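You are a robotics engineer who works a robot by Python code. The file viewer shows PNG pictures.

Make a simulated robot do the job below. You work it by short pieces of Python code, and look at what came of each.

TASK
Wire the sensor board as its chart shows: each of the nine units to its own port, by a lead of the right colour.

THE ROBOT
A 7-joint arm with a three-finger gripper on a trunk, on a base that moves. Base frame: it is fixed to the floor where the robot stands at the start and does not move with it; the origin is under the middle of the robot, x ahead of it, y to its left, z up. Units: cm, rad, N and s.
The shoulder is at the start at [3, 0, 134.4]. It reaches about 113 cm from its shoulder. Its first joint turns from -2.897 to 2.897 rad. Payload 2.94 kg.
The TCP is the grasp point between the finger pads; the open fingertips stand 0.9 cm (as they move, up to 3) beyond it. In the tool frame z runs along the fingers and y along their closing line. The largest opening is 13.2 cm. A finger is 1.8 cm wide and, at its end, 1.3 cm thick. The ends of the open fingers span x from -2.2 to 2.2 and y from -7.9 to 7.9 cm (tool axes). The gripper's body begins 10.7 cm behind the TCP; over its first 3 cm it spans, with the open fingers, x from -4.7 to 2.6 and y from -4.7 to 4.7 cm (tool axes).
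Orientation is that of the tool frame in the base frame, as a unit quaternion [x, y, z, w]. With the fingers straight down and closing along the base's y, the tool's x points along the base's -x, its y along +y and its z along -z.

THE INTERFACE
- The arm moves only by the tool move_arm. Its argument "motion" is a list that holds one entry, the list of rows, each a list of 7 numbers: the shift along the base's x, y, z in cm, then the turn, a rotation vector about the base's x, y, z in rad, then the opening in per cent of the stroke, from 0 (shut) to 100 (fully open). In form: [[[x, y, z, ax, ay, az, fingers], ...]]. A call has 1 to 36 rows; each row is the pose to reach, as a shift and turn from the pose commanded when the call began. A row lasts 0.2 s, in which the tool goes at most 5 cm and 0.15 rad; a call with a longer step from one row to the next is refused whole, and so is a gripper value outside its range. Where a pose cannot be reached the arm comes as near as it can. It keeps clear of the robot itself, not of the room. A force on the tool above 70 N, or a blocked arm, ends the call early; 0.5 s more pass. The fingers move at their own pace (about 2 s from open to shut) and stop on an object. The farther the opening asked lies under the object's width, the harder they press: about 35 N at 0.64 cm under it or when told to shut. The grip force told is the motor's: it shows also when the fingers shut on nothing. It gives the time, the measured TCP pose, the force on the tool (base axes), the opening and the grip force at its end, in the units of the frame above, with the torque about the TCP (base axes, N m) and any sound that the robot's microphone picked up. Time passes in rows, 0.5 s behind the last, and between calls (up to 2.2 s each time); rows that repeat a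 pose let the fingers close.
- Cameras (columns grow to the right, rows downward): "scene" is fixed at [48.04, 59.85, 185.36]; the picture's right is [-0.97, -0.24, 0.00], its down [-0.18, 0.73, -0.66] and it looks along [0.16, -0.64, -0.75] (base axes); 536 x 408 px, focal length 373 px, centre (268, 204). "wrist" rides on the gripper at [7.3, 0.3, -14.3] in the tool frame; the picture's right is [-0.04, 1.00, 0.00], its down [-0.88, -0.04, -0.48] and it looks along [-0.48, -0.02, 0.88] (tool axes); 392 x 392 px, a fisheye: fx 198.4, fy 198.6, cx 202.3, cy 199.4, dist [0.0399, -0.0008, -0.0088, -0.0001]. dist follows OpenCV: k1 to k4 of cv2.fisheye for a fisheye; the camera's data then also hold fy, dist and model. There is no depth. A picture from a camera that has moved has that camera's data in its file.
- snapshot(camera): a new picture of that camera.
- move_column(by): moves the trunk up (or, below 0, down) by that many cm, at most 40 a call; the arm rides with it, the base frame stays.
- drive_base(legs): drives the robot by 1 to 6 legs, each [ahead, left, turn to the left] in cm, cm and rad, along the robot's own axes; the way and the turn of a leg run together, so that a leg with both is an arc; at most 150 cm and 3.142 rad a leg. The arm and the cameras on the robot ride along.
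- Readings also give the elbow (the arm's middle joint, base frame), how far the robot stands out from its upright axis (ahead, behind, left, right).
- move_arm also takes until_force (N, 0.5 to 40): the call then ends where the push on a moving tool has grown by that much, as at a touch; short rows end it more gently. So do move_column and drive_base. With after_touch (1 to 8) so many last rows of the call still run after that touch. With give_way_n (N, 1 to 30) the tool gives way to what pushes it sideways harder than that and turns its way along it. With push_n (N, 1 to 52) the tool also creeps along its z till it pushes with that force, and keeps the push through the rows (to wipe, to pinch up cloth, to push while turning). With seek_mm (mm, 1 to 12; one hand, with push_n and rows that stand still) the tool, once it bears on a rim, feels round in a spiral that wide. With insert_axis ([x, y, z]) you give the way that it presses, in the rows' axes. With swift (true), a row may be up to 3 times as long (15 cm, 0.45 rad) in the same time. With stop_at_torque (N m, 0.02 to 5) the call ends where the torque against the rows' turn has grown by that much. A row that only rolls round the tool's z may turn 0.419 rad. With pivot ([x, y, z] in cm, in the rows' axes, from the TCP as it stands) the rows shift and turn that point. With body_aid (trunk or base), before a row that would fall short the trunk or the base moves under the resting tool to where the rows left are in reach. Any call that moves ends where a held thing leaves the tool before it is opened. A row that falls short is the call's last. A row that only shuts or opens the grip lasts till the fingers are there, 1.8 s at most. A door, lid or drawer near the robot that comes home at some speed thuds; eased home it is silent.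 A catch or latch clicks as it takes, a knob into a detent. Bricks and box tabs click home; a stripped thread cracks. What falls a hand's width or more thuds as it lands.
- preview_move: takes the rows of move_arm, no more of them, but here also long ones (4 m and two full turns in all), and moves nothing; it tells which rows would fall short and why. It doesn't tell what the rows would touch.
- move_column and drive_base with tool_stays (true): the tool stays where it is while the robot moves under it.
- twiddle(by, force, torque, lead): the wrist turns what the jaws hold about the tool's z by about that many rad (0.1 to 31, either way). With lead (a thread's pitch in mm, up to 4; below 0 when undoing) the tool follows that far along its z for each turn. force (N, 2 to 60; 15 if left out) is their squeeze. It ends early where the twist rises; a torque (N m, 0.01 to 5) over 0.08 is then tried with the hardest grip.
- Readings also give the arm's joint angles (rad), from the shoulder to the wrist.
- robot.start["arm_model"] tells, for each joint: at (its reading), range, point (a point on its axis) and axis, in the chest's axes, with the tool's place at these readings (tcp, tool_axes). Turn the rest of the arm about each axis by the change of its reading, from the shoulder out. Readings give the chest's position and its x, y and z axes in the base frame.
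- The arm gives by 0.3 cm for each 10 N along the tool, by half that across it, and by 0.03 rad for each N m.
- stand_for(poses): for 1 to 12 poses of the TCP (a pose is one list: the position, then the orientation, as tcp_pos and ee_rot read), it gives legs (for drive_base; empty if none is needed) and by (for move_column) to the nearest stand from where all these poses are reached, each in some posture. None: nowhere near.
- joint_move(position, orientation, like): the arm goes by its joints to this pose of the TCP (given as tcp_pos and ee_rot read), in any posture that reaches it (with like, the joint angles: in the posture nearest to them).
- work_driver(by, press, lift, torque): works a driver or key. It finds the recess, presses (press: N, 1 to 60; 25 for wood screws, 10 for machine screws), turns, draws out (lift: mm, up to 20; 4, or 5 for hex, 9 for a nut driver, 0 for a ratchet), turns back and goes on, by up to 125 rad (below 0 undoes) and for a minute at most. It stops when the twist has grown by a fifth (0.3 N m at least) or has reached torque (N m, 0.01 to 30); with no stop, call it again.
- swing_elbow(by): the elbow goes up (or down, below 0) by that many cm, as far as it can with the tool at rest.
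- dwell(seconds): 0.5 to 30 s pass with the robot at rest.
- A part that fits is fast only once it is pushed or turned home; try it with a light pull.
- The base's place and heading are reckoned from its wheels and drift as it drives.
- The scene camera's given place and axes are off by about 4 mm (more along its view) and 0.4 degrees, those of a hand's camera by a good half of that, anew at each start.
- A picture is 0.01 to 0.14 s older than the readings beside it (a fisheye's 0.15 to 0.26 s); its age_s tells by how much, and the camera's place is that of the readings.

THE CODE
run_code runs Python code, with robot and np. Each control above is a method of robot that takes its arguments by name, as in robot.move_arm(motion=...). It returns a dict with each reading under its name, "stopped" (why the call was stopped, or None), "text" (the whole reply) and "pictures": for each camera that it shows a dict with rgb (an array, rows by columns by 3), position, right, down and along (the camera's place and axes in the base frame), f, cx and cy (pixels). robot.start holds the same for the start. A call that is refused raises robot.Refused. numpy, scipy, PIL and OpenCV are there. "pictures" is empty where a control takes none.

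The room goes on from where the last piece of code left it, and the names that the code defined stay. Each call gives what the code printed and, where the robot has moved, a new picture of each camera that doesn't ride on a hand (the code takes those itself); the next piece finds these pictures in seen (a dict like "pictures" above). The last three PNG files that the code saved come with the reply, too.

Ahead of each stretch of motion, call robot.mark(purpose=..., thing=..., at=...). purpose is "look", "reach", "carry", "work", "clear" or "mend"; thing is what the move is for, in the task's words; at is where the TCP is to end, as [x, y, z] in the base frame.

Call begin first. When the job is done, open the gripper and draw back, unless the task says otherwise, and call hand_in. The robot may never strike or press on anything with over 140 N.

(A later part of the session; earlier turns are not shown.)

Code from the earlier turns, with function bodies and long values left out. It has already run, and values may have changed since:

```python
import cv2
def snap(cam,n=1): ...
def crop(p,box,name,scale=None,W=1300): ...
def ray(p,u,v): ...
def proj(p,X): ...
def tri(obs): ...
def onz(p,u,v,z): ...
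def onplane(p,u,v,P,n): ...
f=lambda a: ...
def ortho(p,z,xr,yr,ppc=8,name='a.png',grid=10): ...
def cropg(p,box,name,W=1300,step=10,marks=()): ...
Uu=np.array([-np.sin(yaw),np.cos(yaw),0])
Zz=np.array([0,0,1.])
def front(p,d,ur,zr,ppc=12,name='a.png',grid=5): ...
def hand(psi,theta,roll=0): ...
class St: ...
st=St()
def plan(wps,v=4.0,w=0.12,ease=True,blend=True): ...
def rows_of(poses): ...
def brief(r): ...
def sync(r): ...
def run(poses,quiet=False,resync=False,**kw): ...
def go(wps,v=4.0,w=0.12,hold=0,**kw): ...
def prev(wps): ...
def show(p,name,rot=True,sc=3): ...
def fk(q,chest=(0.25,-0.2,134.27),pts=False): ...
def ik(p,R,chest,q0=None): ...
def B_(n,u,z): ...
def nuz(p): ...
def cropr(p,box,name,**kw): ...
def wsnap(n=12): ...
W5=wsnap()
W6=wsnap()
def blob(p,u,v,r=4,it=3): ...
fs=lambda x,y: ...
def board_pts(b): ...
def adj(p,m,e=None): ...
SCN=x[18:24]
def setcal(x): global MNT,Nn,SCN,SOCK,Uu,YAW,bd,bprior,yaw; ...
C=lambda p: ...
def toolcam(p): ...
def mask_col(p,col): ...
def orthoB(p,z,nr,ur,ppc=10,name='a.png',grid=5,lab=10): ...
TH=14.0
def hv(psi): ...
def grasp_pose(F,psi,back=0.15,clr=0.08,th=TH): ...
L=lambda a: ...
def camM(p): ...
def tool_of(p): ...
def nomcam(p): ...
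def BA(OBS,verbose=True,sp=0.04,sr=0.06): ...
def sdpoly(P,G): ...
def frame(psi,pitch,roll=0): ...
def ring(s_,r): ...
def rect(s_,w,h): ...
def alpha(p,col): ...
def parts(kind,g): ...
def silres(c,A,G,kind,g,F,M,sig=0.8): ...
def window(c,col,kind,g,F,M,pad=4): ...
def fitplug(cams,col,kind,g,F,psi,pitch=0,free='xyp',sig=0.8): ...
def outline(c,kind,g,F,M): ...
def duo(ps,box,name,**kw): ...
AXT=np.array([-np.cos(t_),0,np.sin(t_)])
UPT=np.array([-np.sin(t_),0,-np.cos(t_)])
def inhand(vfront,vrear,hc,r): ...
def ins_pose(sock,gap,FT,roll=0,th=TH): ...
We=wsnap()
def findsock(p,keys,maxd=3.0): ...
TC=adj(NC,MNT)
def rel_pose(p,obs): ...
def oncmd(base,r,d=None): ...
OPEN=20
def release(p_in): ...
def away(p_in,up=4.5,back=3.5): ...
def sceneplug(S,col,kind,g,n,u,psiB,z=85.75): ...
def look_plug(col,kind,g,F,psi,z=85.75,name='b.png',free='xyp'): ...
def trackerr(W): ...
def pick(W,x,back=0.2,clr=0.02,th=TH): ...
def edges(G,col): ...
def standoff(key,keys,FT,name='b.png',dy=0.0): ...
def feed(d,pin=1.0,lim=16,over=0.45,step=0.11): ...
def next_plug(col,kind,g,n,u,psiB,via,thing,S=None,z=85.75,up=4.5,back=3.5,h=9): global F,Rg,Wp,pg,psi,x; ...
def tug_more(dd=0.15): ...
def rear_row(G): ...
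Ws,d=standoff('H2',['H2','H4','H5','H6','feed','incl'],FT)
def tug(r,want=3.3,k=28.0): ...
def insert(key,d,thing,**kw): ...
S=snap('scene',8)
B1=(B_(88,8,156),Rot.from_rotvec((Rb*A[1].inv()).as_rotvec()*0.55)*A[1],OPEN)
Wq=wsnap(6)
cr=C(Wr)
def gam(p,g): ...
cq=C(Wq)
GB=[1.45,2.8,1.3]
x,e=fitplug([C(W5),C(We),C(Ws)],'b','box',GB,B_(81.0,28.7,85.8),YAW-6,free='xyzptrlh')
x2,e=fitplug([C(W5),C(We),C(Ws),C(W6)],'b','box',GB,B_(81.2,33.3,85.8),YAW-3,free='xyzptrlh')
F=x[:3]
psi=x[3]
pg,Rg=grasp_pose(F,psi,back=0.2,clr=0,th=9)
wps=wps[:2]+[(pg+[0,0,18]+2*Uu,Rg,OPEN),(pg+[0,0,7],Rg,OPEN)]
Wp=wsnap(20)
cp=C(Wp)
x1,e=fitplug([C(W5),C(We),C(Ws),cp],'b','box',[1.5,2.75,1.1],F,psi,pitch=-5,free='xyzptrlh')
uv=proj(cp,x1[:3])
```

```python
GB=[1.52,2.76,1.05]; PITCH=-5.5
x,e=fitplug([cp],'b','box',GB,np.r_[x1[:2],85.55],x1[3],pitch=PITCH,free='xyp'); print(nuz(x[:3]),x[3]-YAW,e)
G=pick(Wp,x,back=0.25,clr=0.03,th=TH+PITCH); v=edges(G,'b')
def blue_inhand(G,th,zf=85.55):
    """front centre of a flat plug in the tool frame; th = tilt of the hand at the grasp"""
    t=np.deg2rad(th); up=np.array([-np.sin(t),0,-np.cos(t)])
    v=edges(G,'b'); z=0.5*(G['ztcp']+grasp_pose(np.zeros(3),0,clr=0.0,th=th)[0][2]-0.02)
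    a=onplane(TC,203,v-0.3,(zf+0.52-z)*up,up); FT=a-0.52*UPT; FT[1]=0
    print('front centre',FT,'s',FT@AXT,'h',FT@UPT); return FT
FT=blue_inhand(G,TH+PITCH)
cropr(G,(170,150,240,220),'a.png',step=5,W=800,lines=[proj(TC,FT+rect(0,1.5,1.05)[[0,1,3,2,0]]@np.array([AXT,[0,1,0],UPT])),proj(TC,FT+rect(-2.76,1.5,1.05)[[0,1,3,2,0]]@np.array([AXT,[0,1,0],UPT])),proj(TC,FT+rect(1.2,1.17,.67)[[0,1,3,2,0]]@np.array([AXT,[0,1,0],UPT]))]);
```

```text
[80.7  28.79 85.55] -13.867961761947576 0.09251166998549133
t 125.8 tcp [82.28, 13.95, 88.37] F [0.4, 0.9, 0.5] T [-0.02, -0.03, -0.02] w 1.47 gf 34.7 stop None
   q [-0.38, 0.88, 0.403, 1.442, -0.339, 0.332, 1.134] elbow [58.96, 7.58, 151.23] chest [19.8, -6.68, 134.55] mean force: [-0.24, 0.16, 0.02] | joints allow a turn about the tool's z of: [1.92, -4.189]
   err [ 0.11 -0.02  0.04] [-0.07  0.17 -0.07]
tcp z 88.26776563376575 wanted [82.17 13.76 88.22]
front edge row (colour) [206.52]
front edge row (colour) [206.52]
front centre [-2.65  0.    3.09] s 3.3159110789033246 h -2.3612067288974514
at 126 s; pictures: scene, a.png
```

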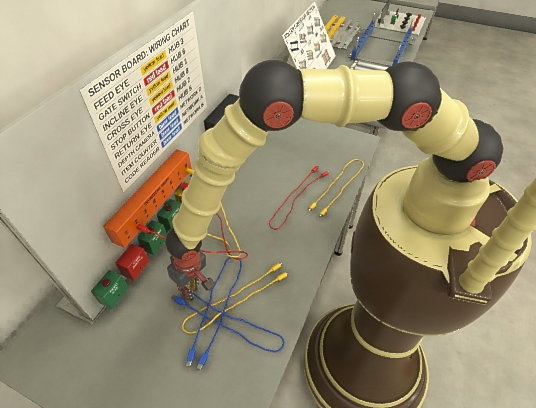

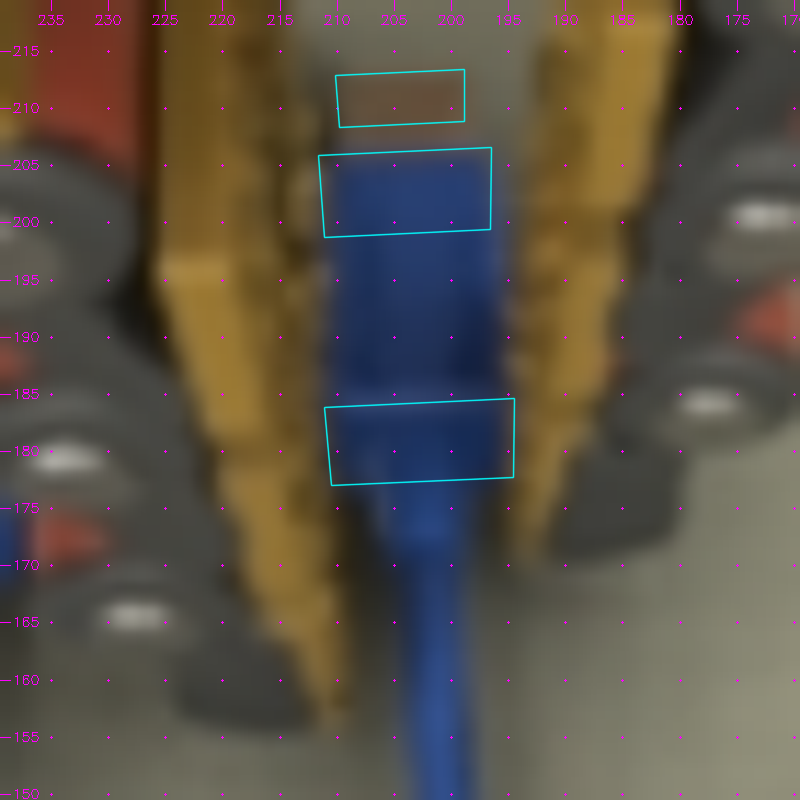

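```python
P1=[(st.p+[0,0,6],st.R,0),(B_(62,29,102),hand(YAW-35,TH),0),(B_(38,39,110),hand(YAW-50,TH),0)]
P2=[(B_(22,47,115),hand(YAW-45,TH),0)]
P3=[(B_(12,51,118),hand(YAW-40,TH),0)]
r=prev(P1+P2+P3)
```

```text
would fall short: row 15, 16, 17, 18 (row 15: the arm would meet the robot's body; short by 3.1 cm and 0.017 rad; no clear posture reaches the last pose from here; it does with the base -14.1 cm ahead and 14.1 to the left; it does with the tool turned by [0.07, 0.506, -0.087] rad about the base axes; with body_aid the robot looks for a place from which the rows are in reach)
at 126 s; pictures: scene
```

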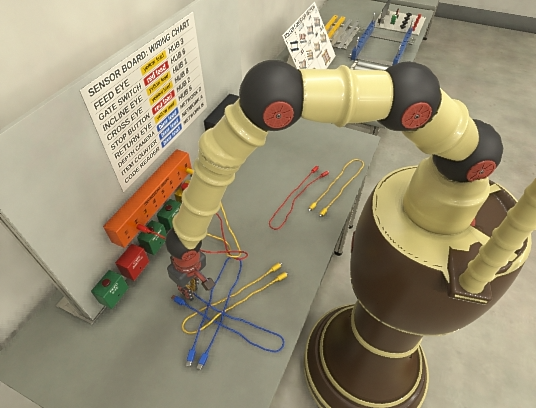

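```python
for end in [(30,72,108,-60),(26,72,108,-55),(22,70,108,-45),(24,62,112,-45),(20,66,104,-20)]:
    print(end); r=prev([(st.p+[0,0,6],st.R,0),(B_(62,30,101),hand(YAW-35,TH),0),(B_(42,48,105),hand(YAW-50,TH),0),(B_(*end[:3]),hand(YAW+end[3],TH),0)])
```

```text
(30, 72, 108, -60)
every row is in reach
(26, 72, 108, -55)
every row is in reach
(22, 70, 108, -45)
would fall short: row 17, 18 (row 17: the arm would meet the robot's body; short by 2.2 cm and 0.0 rad; no clear posture reaches the last pose from here; it does with the base -7.1 cm ahead and 7.1 to the left; it does with the tool turned by [0.052, 0.244, -0.052] rad about the base axes; with body_aid the robot looks for a place from which the rows are in reach)
(24, 62, 112, -45)
every row is in reach
(20, 66, 104, -20)
would fall short: row 17, 18 (row 17: the arm would meet the robot's body; short by 3.2 cm and 0.052 rad; no clear posture reaches the last pose from here; it does with the base -7.1 cm ahead and 7.1 to the left; it does with the tool turned by [-0.052, 0.244, -0.052] rad about the base axes; with body_aid the robot looks for a place from which the rows are in reach)
at 126 s; pictures: scene
```

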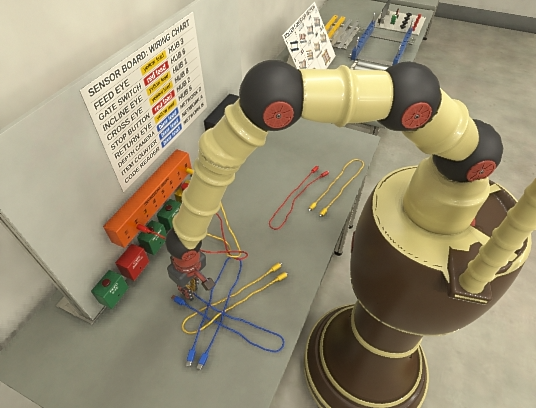

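```python
robot.mark(purpose='carry',thing='blue lead for the depth camera, drawn out from under the yellow lead',at=L(B_(28,68,107)))
go([(st.p+[0,0,6],st.R,0),(B_(62,29,101),hand(YAW-35,TH),0),(B_(43,45,105),hand(YAW-55,TH),0),(B_(33,59,106),hand(YAW-58,TH),0)],v=3.0,w=0.12)
def table(name='c.png',nr=(42,102),ur=(-62,58),ppc=12):
    global S
    S=snap('scene',6); orthoB(adj(S,SCN),85.5,nr,ur,ppc,name)
table(nr=(42,90),ur=(0,58),ppc=18)
W=wsnap(4); show(W,'a.png',sc=2)
```

```text
t 130.9 tcp [43.83, 51.39, 105.88] F [-0.9, 0.1, -0.5] T [-0.03, 0.02, 0.0] w 1.47 gf 35.0 stop None
   q [-1.278, 0.639, 0.449, 1.29, -0.185, 0.962, 2.608] elbow [32.14, 26.32, 159.17] chest [19.26, -6.27, 134.55] joints allow a turn about the tool's z of: [0.349, -5.585]
   err [-0.02 -0.06 -0.12] [-0.02 -0.1  -0.17]
at 131 s; pictures: scene, c.png, a.png
```

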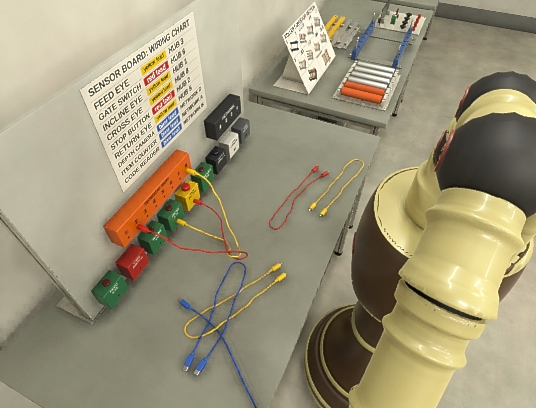

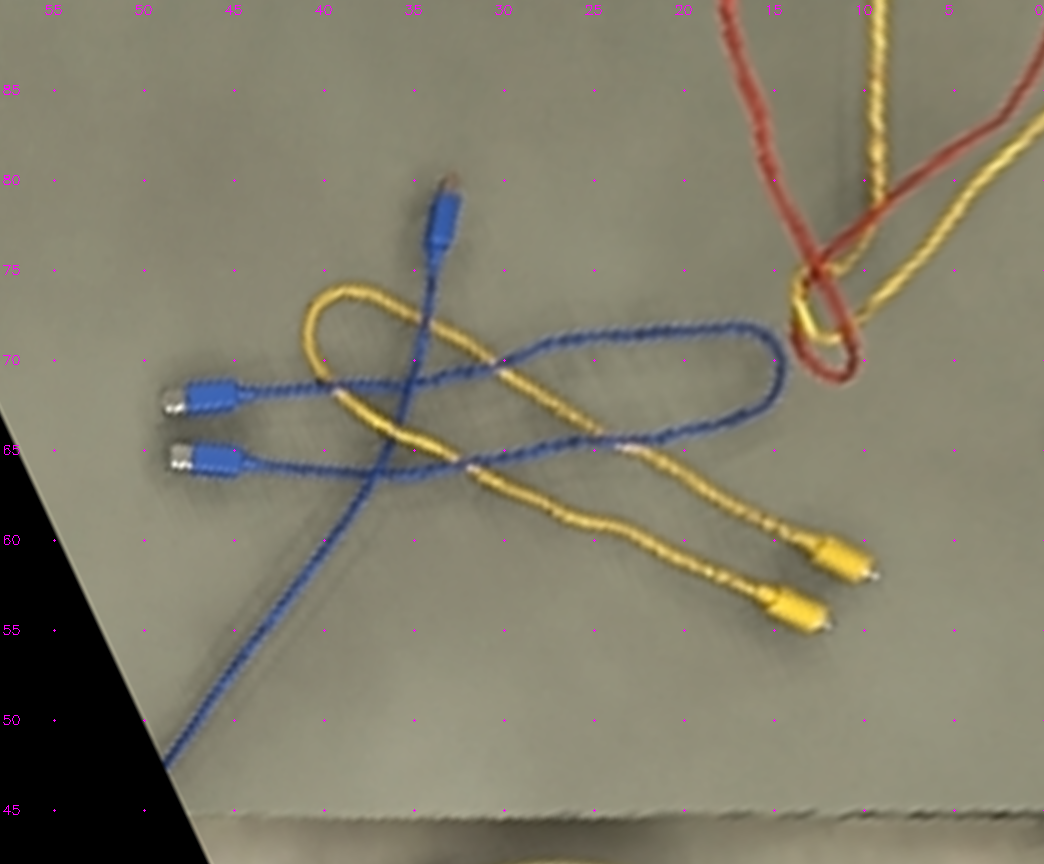

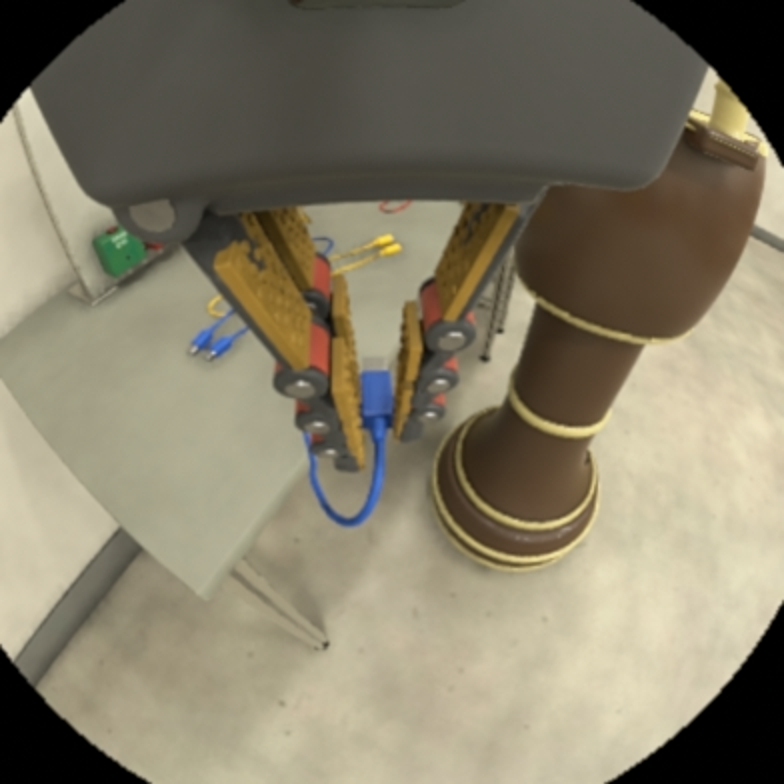

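```python
w=[(B_(25,73,108),hand(YAW-58,TH),0)]
r=prev(w)
if 'every row' in r['text']:
    go(w,v=1.6,w=0.1)
    table(nr=(42,90),ur=(0,58),ppc=18)
    W=wsnap(8); show(W,'a.png',sc=2); orthoB(C(W),85.5,(42,90),(0,72),14,'b.png');
```

```text
every row is in reach
t 133.8 tcp [38.62, 66.61, 107.9] F [0.7, 0.1, -0.7] T [-0.03, 0.02, 0.0] w 1.47 gf 35.2 stop None
   q [-1.395, 1.023, 0.211, 0.813, -0.133, 1.302, 2.651] elbow [29.42, 33.66, 149.67] chest [19.18, -6.1, 134.61] joints allow a turn about the tool's z of: [0.349, -5.585]
   err [-0.1  -0.13 -0.1 ] [-0.08 -0.19 -0.16]
at 134 s; pictures: scene, c.png, a.png, b.png
```

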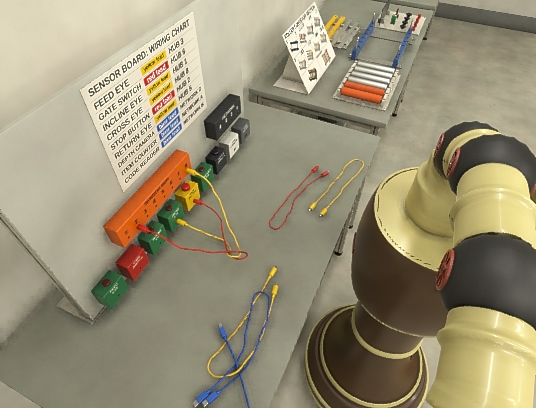

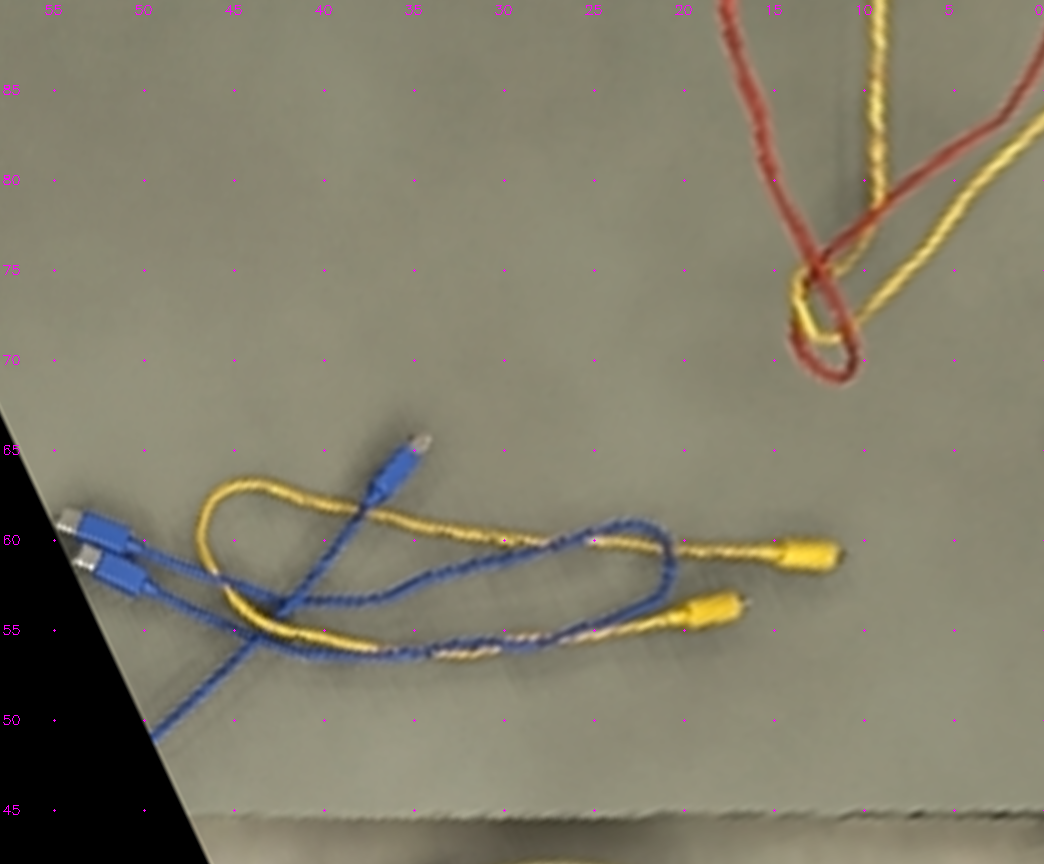

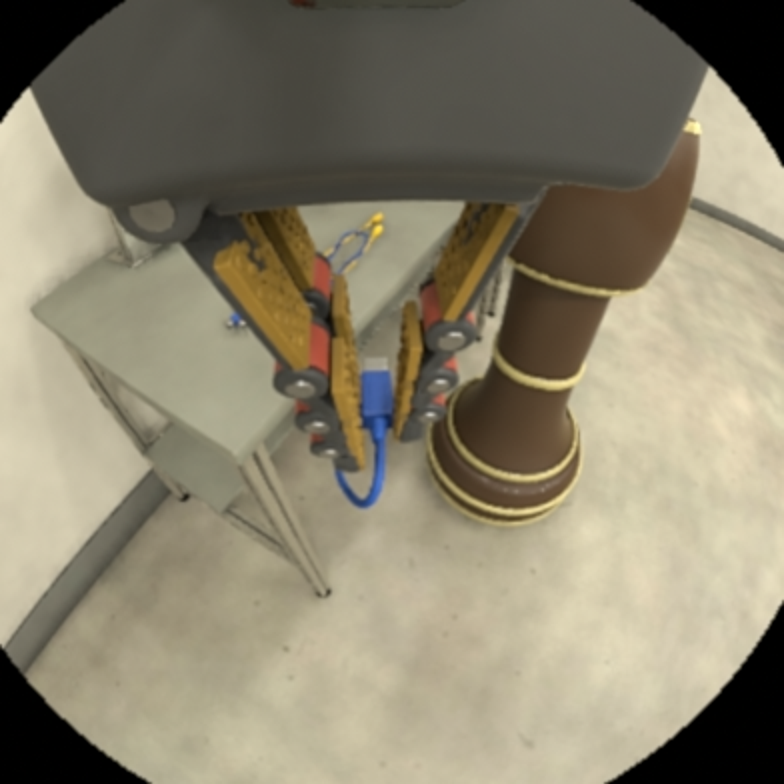

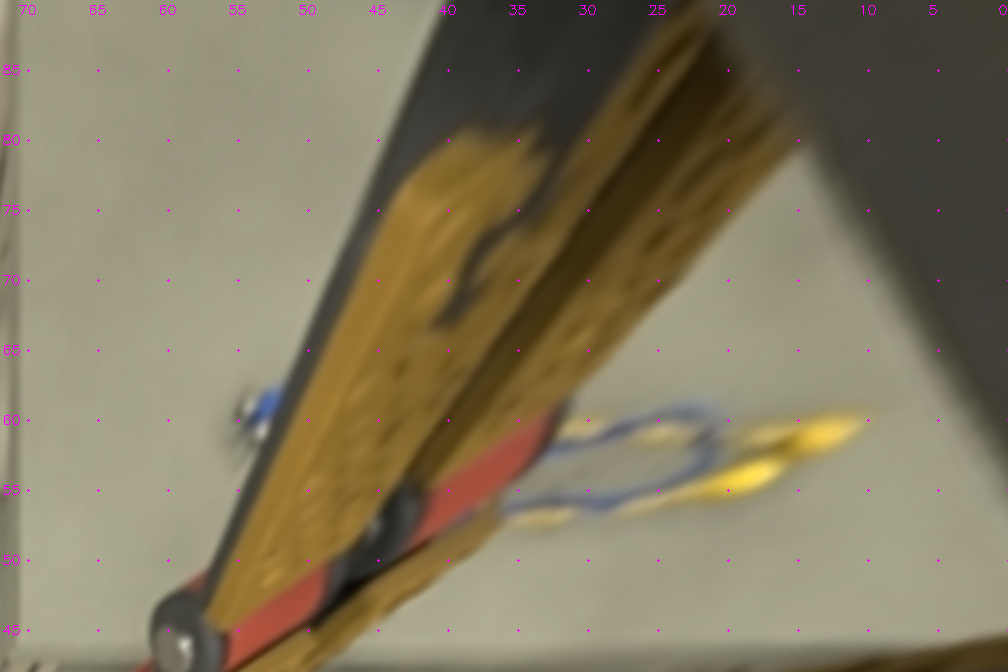

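```python
Rd=hand(YAW-88,TH+PITCH); pd=B_(50,4.5,88.32)
w=[(B_(37,52,114),hand(YAW-58,TH),0),(B_(48,28,116),hand(YAW-72,TH),0),(B_(50,10,104),hand(YAW-88,TH),0),(pd+[0,0,4],Rd,0)]
r=prev(w+[(pd,Rd,0)])
if 'every row' in r['text']:
    robot.mark(purpose='mend',thing='blue lead laid down again, to undo the weave',at=L(pd))
    go(w,v=2.8,w=0.12)
    table(nr=(40,90),ur=(-15,58),ppc=16)
    W=wsnap(8); show(W,'a.png',sc=2)
```

```text
every row is in reach
t 140.6 tcp [49.97, -5.43, 92.29] F [-0.5, 0.0, 0.1] T [0.0, -0.02, 0.01] w 1.47 gf 34.3 stop None
   q [-0.192, -0.01, 1.281, 1.81, -0.878, 0.185, 2.803] elbow [44.09, -2.67, 160.03] chest [19.46, -6.91, 134.79] joints allow a turn about the tool's z of: [0.698, -6.283]
   err [ 0.05 -0.12 -0.03] [-0.25  0.45 -0.34]
at 141 s; pictures: scene, c.png, a.png
```

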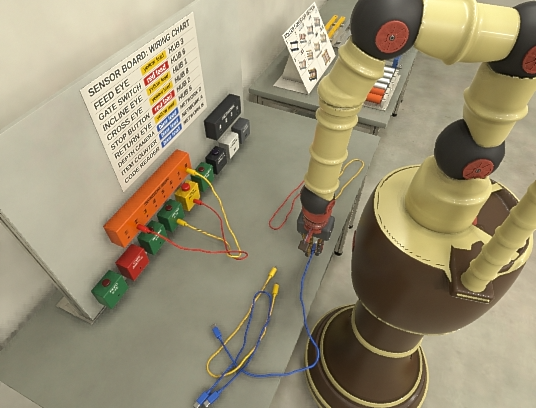

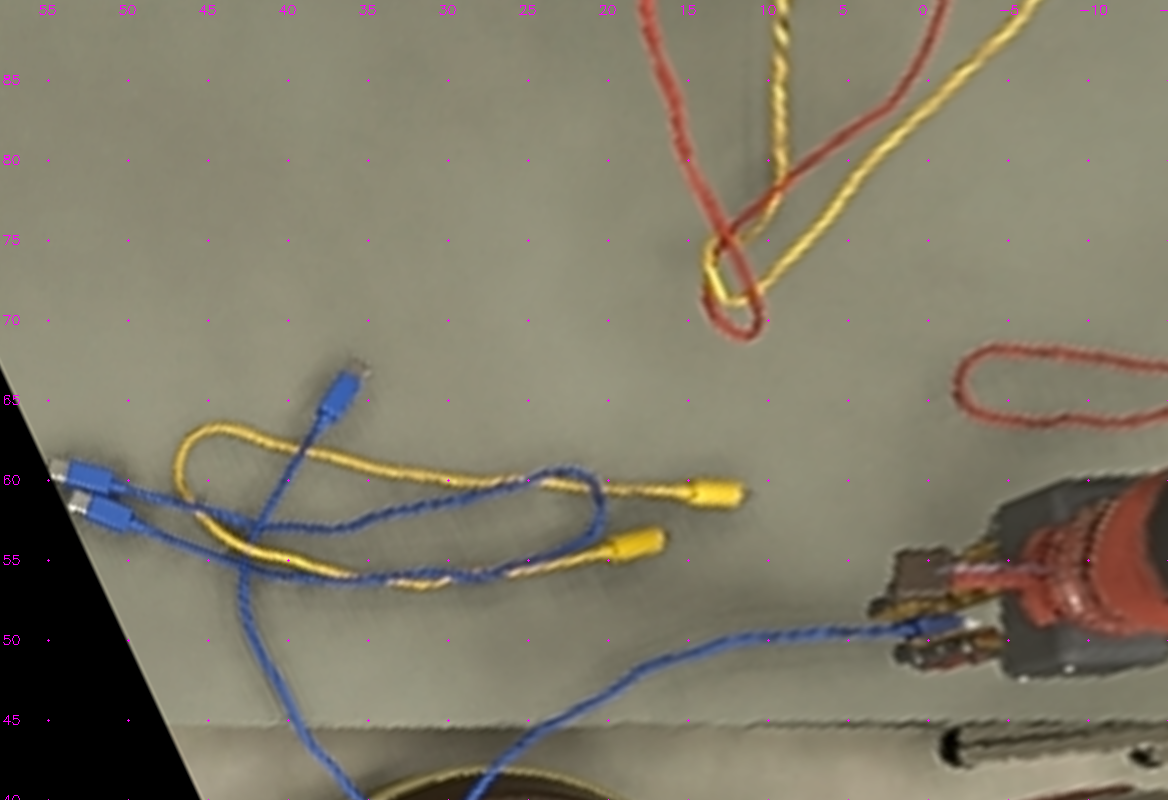

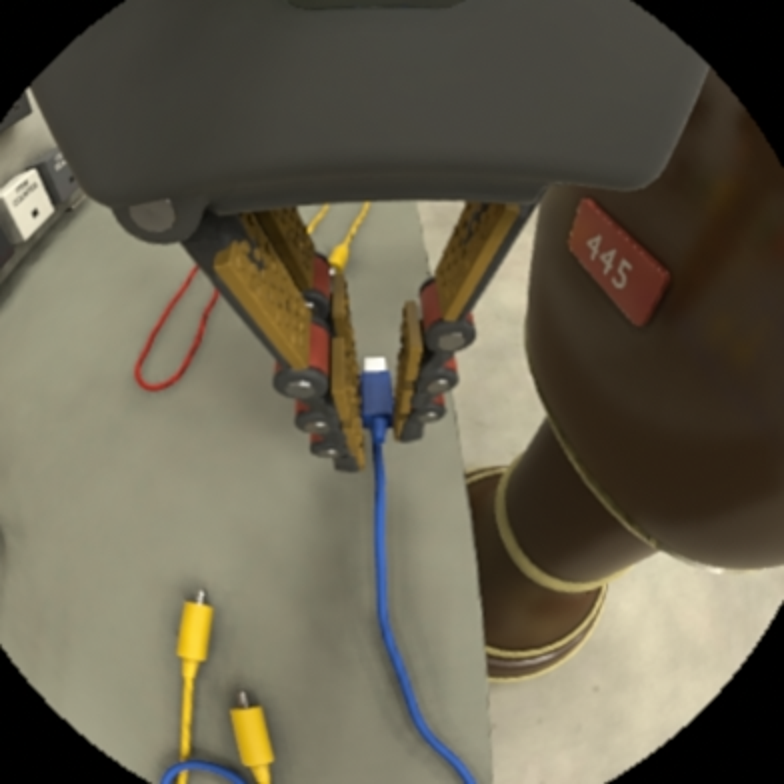

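```python
Rd=hand(YAW-78,TH+PITCH); pd=B_(54.5,-4,88.34)
w=[(pd+[0,0,1.5],Rd,0)]
robot.mark(purpose='mend',thing='blue lead laid down again, to undo the weave',at=L(pd))
go(w,v=2.2,w=0.1)
table(nr=(40,90),ur=(-15,58),ppc=16)
```

```text
t 142.7 tcp [52.68, -14.61, 89.88] F [-0.9, -0.5, -0.1] T [0.01, 0.01, 0.01] w 1.47 gf 34.2 stop None
   q [0.115, -0.01, 1.398, 1.656, -1.124, 0.168, 2.564] elbow [44.48, -9.82, 157.12] chest [19.42, -7.03, 134.81] joints allow a turn about the tool's z of: [0.873, -6.283]
   err [-0.   -0.09  0.04] [-0.26  0.03 -0.3 ]
at 143 s; pictures: scene, c.png
```

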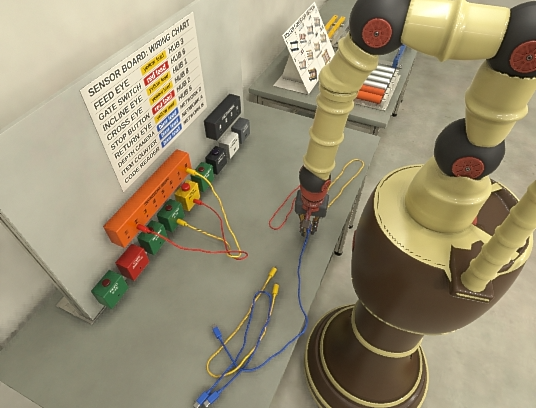

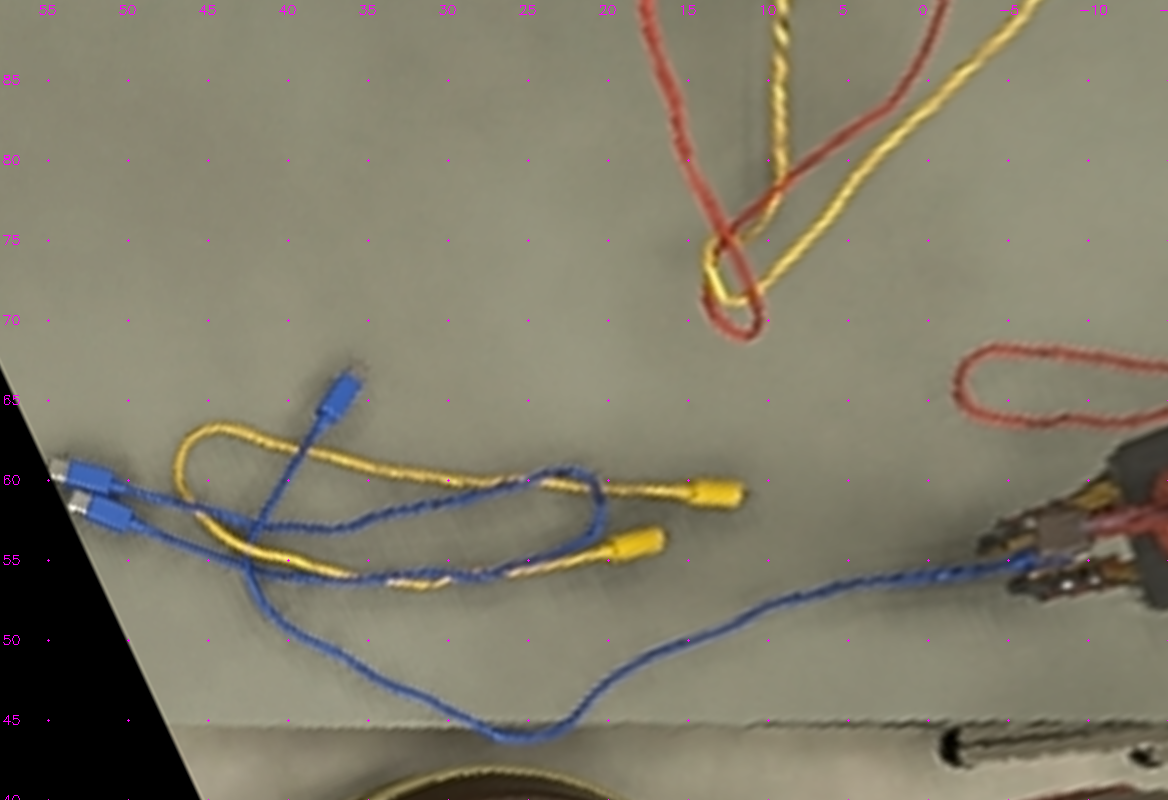

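```python
pd=B_(54.8,-5.3,88.3)
run([(st.p+(pd-st.p)*k,Rd,0) for k in (0.45,0.8,1,1)]+[(pd,Rd,OPEN)]*2)
F=B_(60.6,53.6,85.55); psi=YAW+80
pg,Rg=grasp_pose(F,psi,back=0.2,clr=0,th=12)
w=[(pd+[0,0,8],Rd,OPEN),(B_(62,20,104),hand(YAW,TH),OPEN),(pg+[0,0,9]-2*Uu,Rg,OPEN)]
r=prev(w)
if 'every row' in r['text']:
    robot.mark(purpose='reach',thing='second blue lead, for the depth camera, first plug',at=L(pg))
    go(w,v=4.0,w=0.14)
    Wp=wsnap(20); show(Wp,'a.png',sc=2); orthoB(C(Wp),85.8,(48,70),(34,60),40,'b.png',grid=1);
```

```text
t 144.6 tcp [52.9, -15.92, 88.27] F [-0.3, 0.3, 1.6] T [0.0, 0.0, 0.04] w 2.68 gf 0.0 stop None
   q [0.157, 0.009, 1.449, 1.59, -1.154, 0.162, 2.548] elbow [44.59, -10.57, 155.78] chest [19.39, -7.04, 134.81] mean force: [0.0, 0.1, 0.79] | joints allow a turn about the tool's z of: [0.873, -6.283]
   err [ 0.18 -0.06 -0.03] [-0.18 -0.02  0.03]
every row is in reach
t 150.6 tcp [68.62, 36.01, 96.88] F [0.0, 0.0, 0.0] T [-0.02, 0.0, 0.01] w 2.68 gf 0.0 stop None
   q [-0.703, 0.993, -0.204, 1.943, 0.438, 0.243, -0.909] elbow [50.7, 17.11, 160.09] chest [19.64, -6.52, 134.84] joints allow a turn about the tool's z of: [3.84, -2.094]
   err [ 0.21 -0.06 -0.41] [ 0.19  0.18 -0.32]
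at 151 s; pictures: scene, a.png, b.png
```

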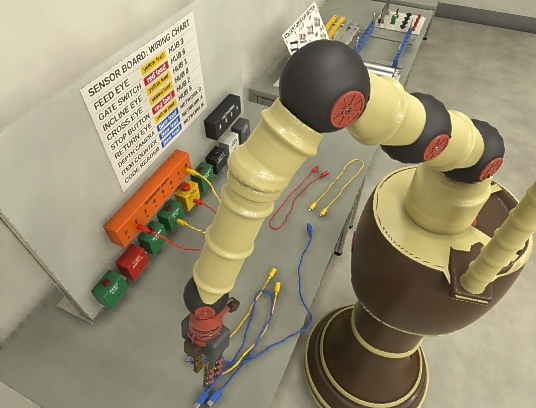

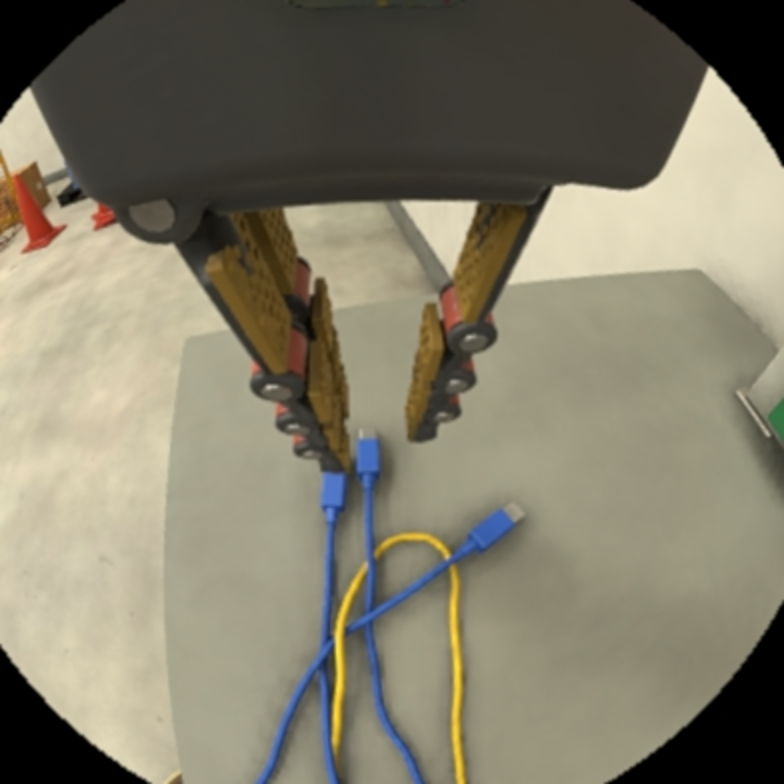

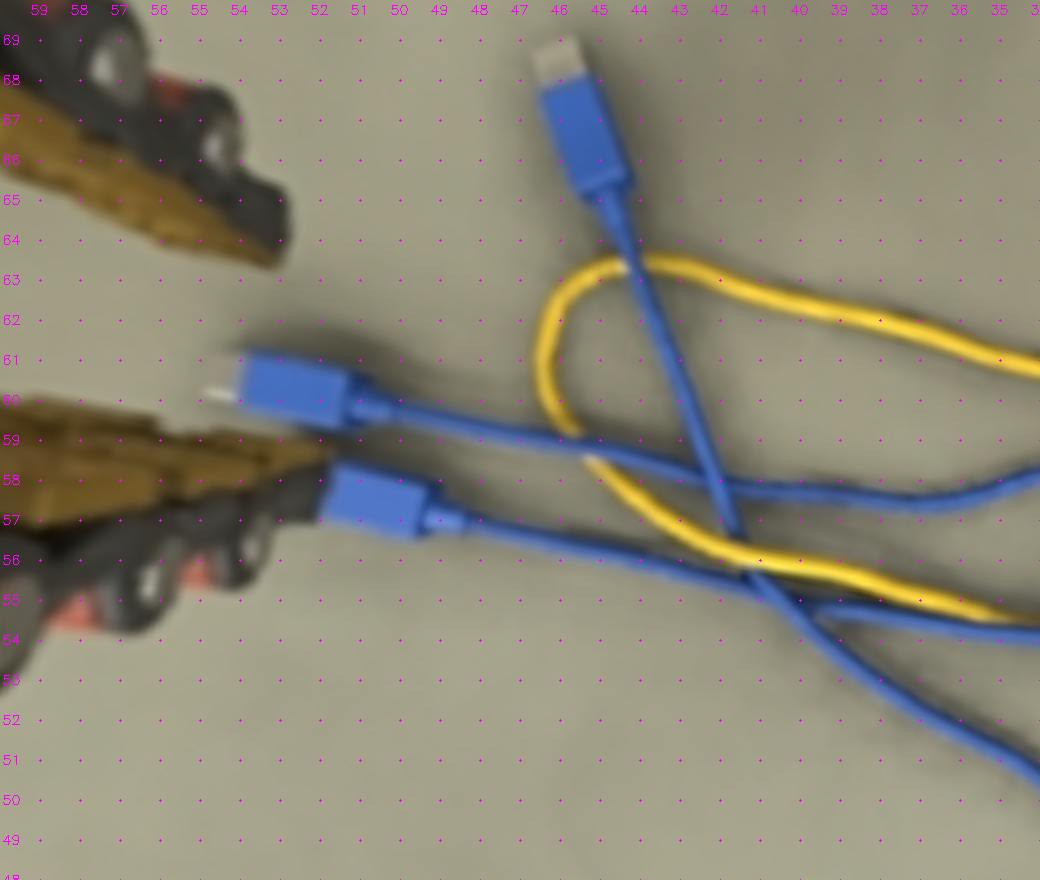

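```python
cp=C(Wp); print('cam-implied err',tool_of(Wp)[0]-st.p,'reading err',Wp['tcp']-st.p)
xf,e=fitplug([cp],'b','box',GB,B_(60.5,53.7,85.55),YAW+78,pitch=-4,free='xyp'); print(nuz(xf[:3]),xf[3]-YAW,e)
xf2,e=fitplug([cp,C(Wp)],'b','box',GB,xf[:3],xf[3],pitch=-4,free='xyprl'); print(nuz(xf2[:3]),xf2[3]-YAW,xf2[4:],e)
uv=proj(cp,xf[:3])
cropr(Wp,(uv[0]-20,uv[1]-55,uv[0]+35,uv[1]+15),'b.png',step=5,W=1000,lines=outline(cp,'box',GB,xf[:3],frame(xf[3],xf[4])));
r=robot.dwell(seconds=0.5) if False else None
```

```text
cam-implied err [ 0.18  0.04 -0.36] reading err [ 0.21 -0.06 -0.41]
[60.56 53.73 85.55] 76.2596160670775 0.1109395620147651
[60.55 53.76 85.55] 76.97197846799894 [-4.    1.62  2.85  1.05] 0.11405739098929052
at 151 s; pictures: b.png
```

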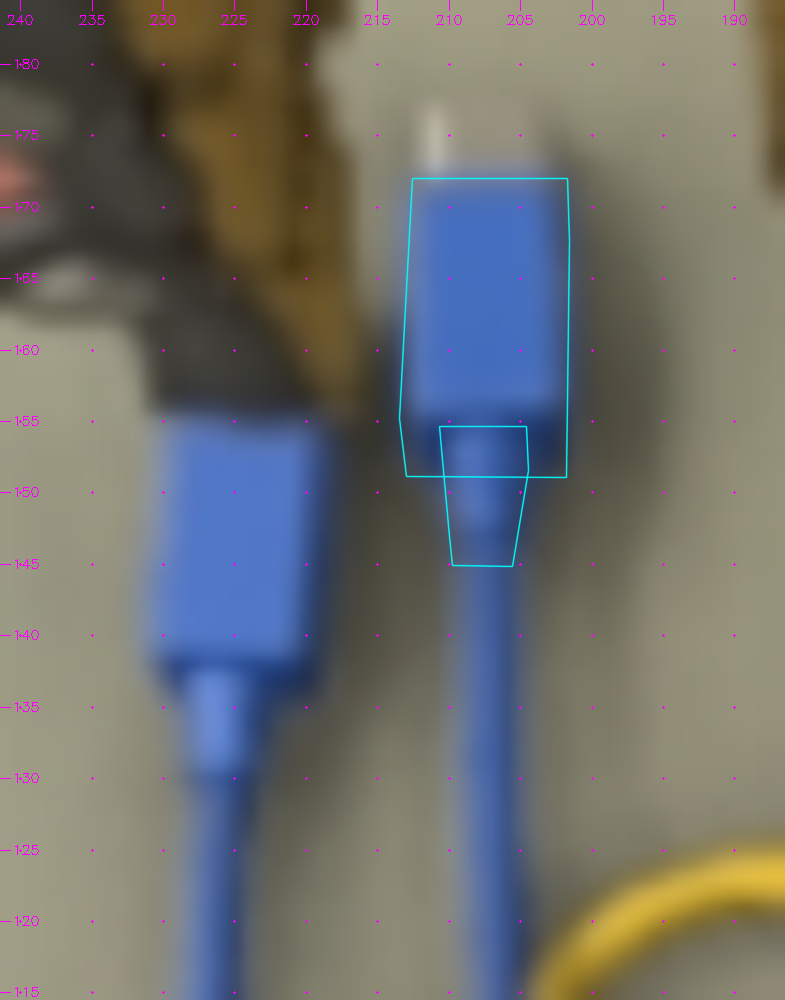

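```python
d0=hv(xf[3]); lat=np.cross(d0,Zz)   # to the hand's right = towards the board
pg,Rg=grasp_pose(xf[:3]+3.75*d0,xf[3],back=0.2,clr=0.15,th=10)
e=trackerr(Wp); e[2]*=0.5
r=go([(pg-e+[0,0,2.0],Rg,OPEN),(pg-e+[0,0,0.7],Rg,OPEN)],v=2.6)
e=np.array(r['tcp_pos'])-st.p; print(e)
```

```text
t 152.3 tcp [70.12, 41.57, 89.15] F [-0.7, -0.2, 0.1] T [-0.01, -0.01, 0.0] w 2.68 gf 0.0 stop None
   q [-0.766, 1.194, -0.19, 1.695, 0.232, 0.281, -0.585] elbow [51.84, 21.9, 151.57] chest [19.63, -6.4, 134.75] joints allow a turn about the tool's z of: [3.491, -2.443]
   err [ 0.09 -0.16 -0.13] [ 0.15  0.02 -0.05]
[ 0.09 -0.16 -0.13]
at 152 s; pictures: scene
```

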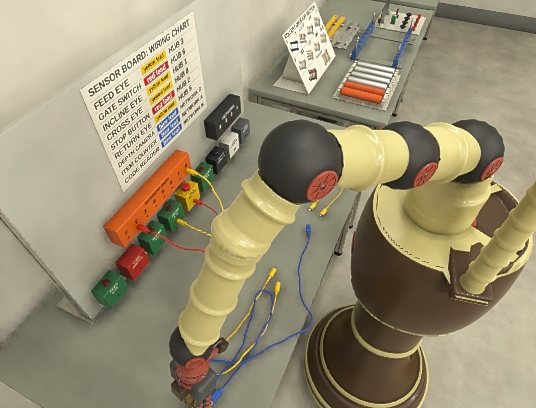

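```python
p0=pg-e; R1_=hand(xf[3]-11,10)
ps=[(p0+[0,0,0.3],Rg,OPEN),(p0,Rg,OPEN)]
for k in np.linspace(0,1,7)[1:]: ps.append((p0+2.75*k*lat,hand(xf[3]-11*k,10),OPEN))
ps+= [(p0+2.4*lat,R1_,OPEN),(p0+2.25*lat,R1_,OPEN)]
r=run(ps)
Wp=wsnap(20); cp=C(Wp)
x,e_=fitplug([cp],'b','box',GB,xf[:3]+2*lat,xf[3]-12,pitch=-3,free='xyp'); print(nuz(x[:3]),x[3]-YAW,e_)
show(Wp,'a.png',sc=2); cropr(Wp,(165,100,255,190),'b.png',step=5,W=900,lines=outline(cp,'box',GB,x[:3],frame(x[3],x[4])));
```

```text
t 154.7 tcp [72.27, 40.82, 88.35] F [-0.2, 0.3, -0.4] T [-0.01, 0.0, 0.0] w 2.68 gf 0.1 stop None
   q [-0.745, 1.211, -0.183, 1.66, 0.145, 0.276, -0.33] elbow [52.85, 21.59, 150.63] chest [19.64, -6.39, 134.75] joints allow a turn about the tool's z of: [3.316, -2.618]
   err [ 0.09 -0.12 -0.17] [ 0.28  0.11 -0.33]
[62.15 53.45 85.55] 65.3488237980031 0.134266586569851
at 155 s; pictures: scene, a.png, b.png
```

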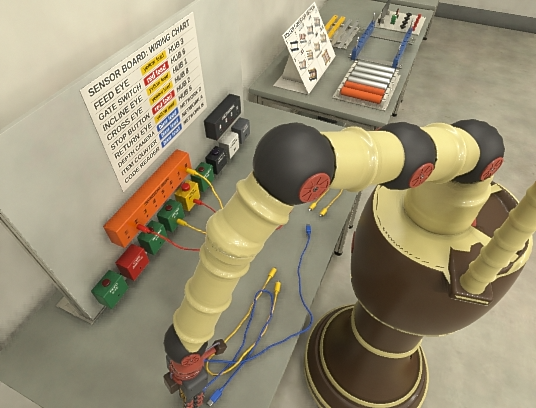

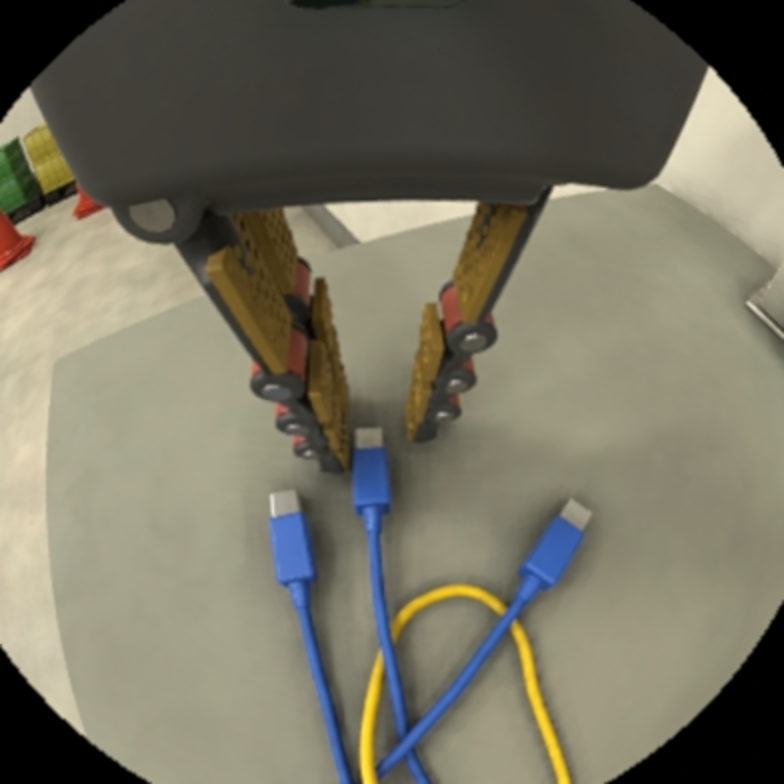

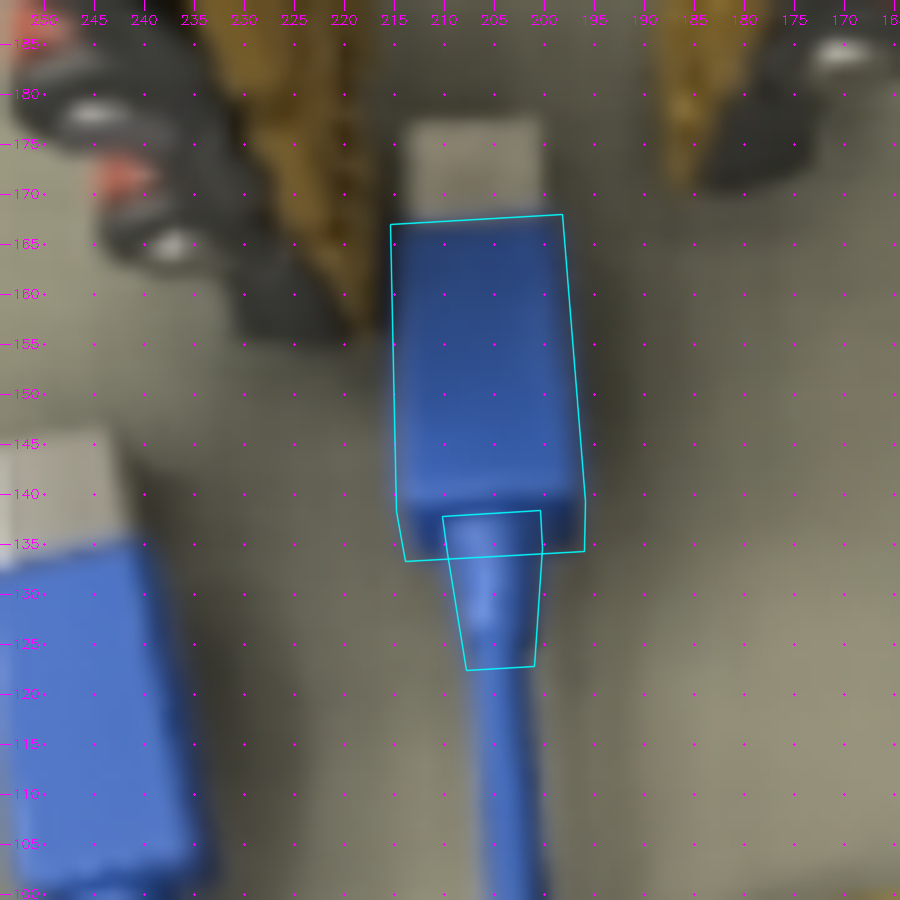

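```python
PITCH=-2.5
pg,Rg=grasp_pose(x[:3],x[3],back=0.1,clr=0.03,th=TH+PITCH); e=trackerr(Wp); e[:2]=(tool_of(Wp)[0]-st.p)[:2]; pc=pg-e; print(nuz(pc-st.p),e)
lat=np.cross(hv(x[3]),Zz)
ps=plan([(pc+[0,0,0.12]-0.1*lat,Rg,OPEN)],v=0.9,w=0.05)+[(pc,Rg,OPEN),(pc,Rg,OPEN),(pc,Rg,0),(pc,Rg,0),(pc,Rg,0)]
r=run(ps); G=wsnap(); G['ztcp']=0.5*(tool_of(G)[0][2]+G['tcp'][2]); print(G['ztcp'],pg)
FT=blue_inhand(G,TH+PITCH)
def blue_lines(FT,pitch=0):
    a=np.deg2rad(pitch); ax=np.cos(a)*AXT+np.sin(a)*UPT; up=np.cos(a)*UPT-np.sin(a)*AXT
    M=np.array([ax,[0,1,0],up]); return [proj(TC,FT+rect(*q)[[0,1,3,2,0]]@M) for q in [(0,1.5,1.05),(-2.76,1.5,1.05),(1.2,1.17,.67)]]
cropr(G,(170,150,240,220),'a.png',step=5,W=800,lines=blue_lines(FT));
```

```text
[-2.01 -3.29 -0.09] [ 0.12 -0.06 -0.12]
t 157.6 tcp [69.6, 37.97, 88.24] F [0.1, -0.4, 0.1] T [0.04, -0.02, 0.01] w 1.52 gf 34.6 stop None
   q [-0.74, 1.145, -0.136, 1.785, 0.278, 0.147, -0.469] elbow [52.58, 20.98, 152.51] chest [19.63, -6.43, 134.75] mean force: [-0.14, -0.12, 0.1] | joints allow a turn about the tool's z of: [3.491, -2.443]
   err [ 0.03 -0.13 -0.19] [ 0.21  0.02 -0.32]
88.28638470520069 [69.69 38.04 88.31]
front edge row (colour) [201.6]
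front centre [-2.16  0.    3.22] s 2.873362282663944 h -2.6000333305440266
at 158 s; pictures: scene, a.png
```

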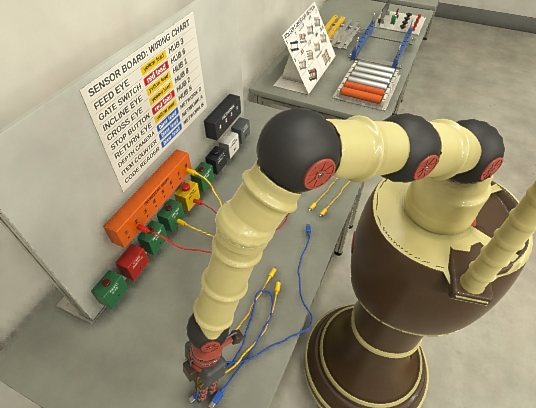

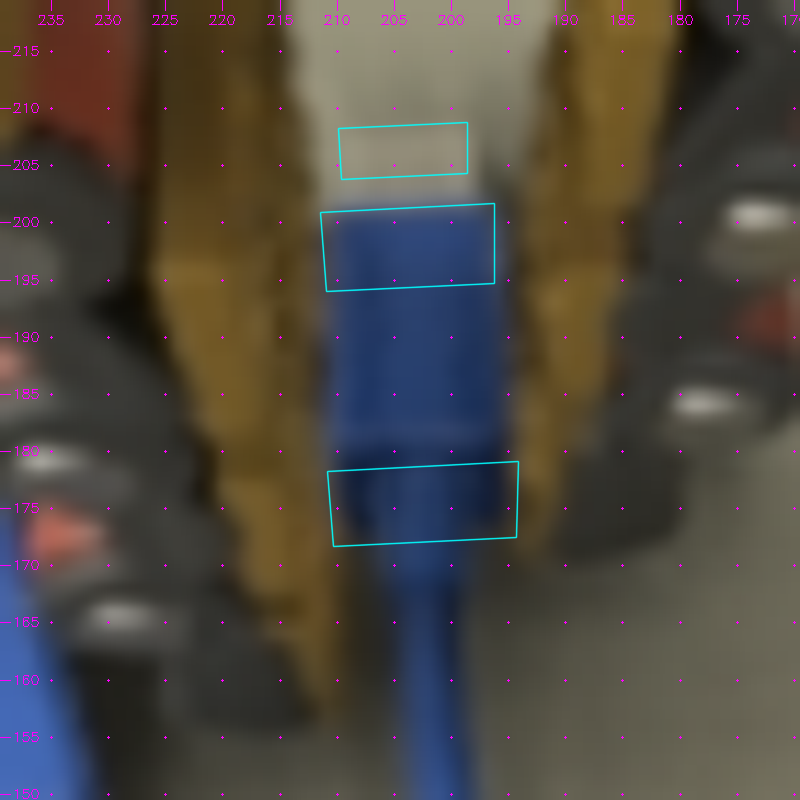

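```python
import matplotlib; matplotlib.use('Agg')
G=dict(G); G['rgb']=snap('wrist',30)['rgb']; G_B2f=G; W_B1a=W
def prof(p,us,v0=160,v1=218):
    vs=np.arange(v0,v1,0.1); g=p['rgb'].astype(np.float32)
    out=[]
    for du in us:
        uu=(203.4+du+0.057*(vs-192)).astype(np.float32); out.append(cv2.remap(g,uu[None],(vs-0.045*du).astype(np.float32)[None],cv2.INTER_CUBIC)[0])
    return vs,np.mean(out,0)
import matplotlib.pyplot as plt
fig,ax=plt.subplots(2,1,figsize=(13,8))
for a,p in zip(ax,(W_B1a,G)):
    vs,c=prof(p,[-1,0,1]); a.plot(vs,c.mean(1),'k'); a.plot(vs,c[:,2]-c[:,0],'b'); vs,c=prof(p,[-5.5,-5,5,5.5]); a.plot(vs,c.mean(1),'g'); a.plot(vs,c[:,2]-c[:,0],'c'); a.set_xticks(np.arange(160,218,2)); a.grid()
plt.tight_layout(); plt.savefig('a.png'); plt.close()
w=[(st.p+[0,0,1.2],st.R,0),(B_(71,55,90),hand(YAW+55,TH),0),(B_(82,55,91),hand(YAW+45,TH),0)]
r=prev(w)
```

```text
Traceback (most recent call last):
  File "code78", line 2, in <module>
    import matplotlib; matplotlib.use('Agg')
    ^^^^^^^^^^^^^^^^^
ModuleNotFoundError: No module named 'matplotlib'
at 158 s; pictures: none, as the robot has not moved
```

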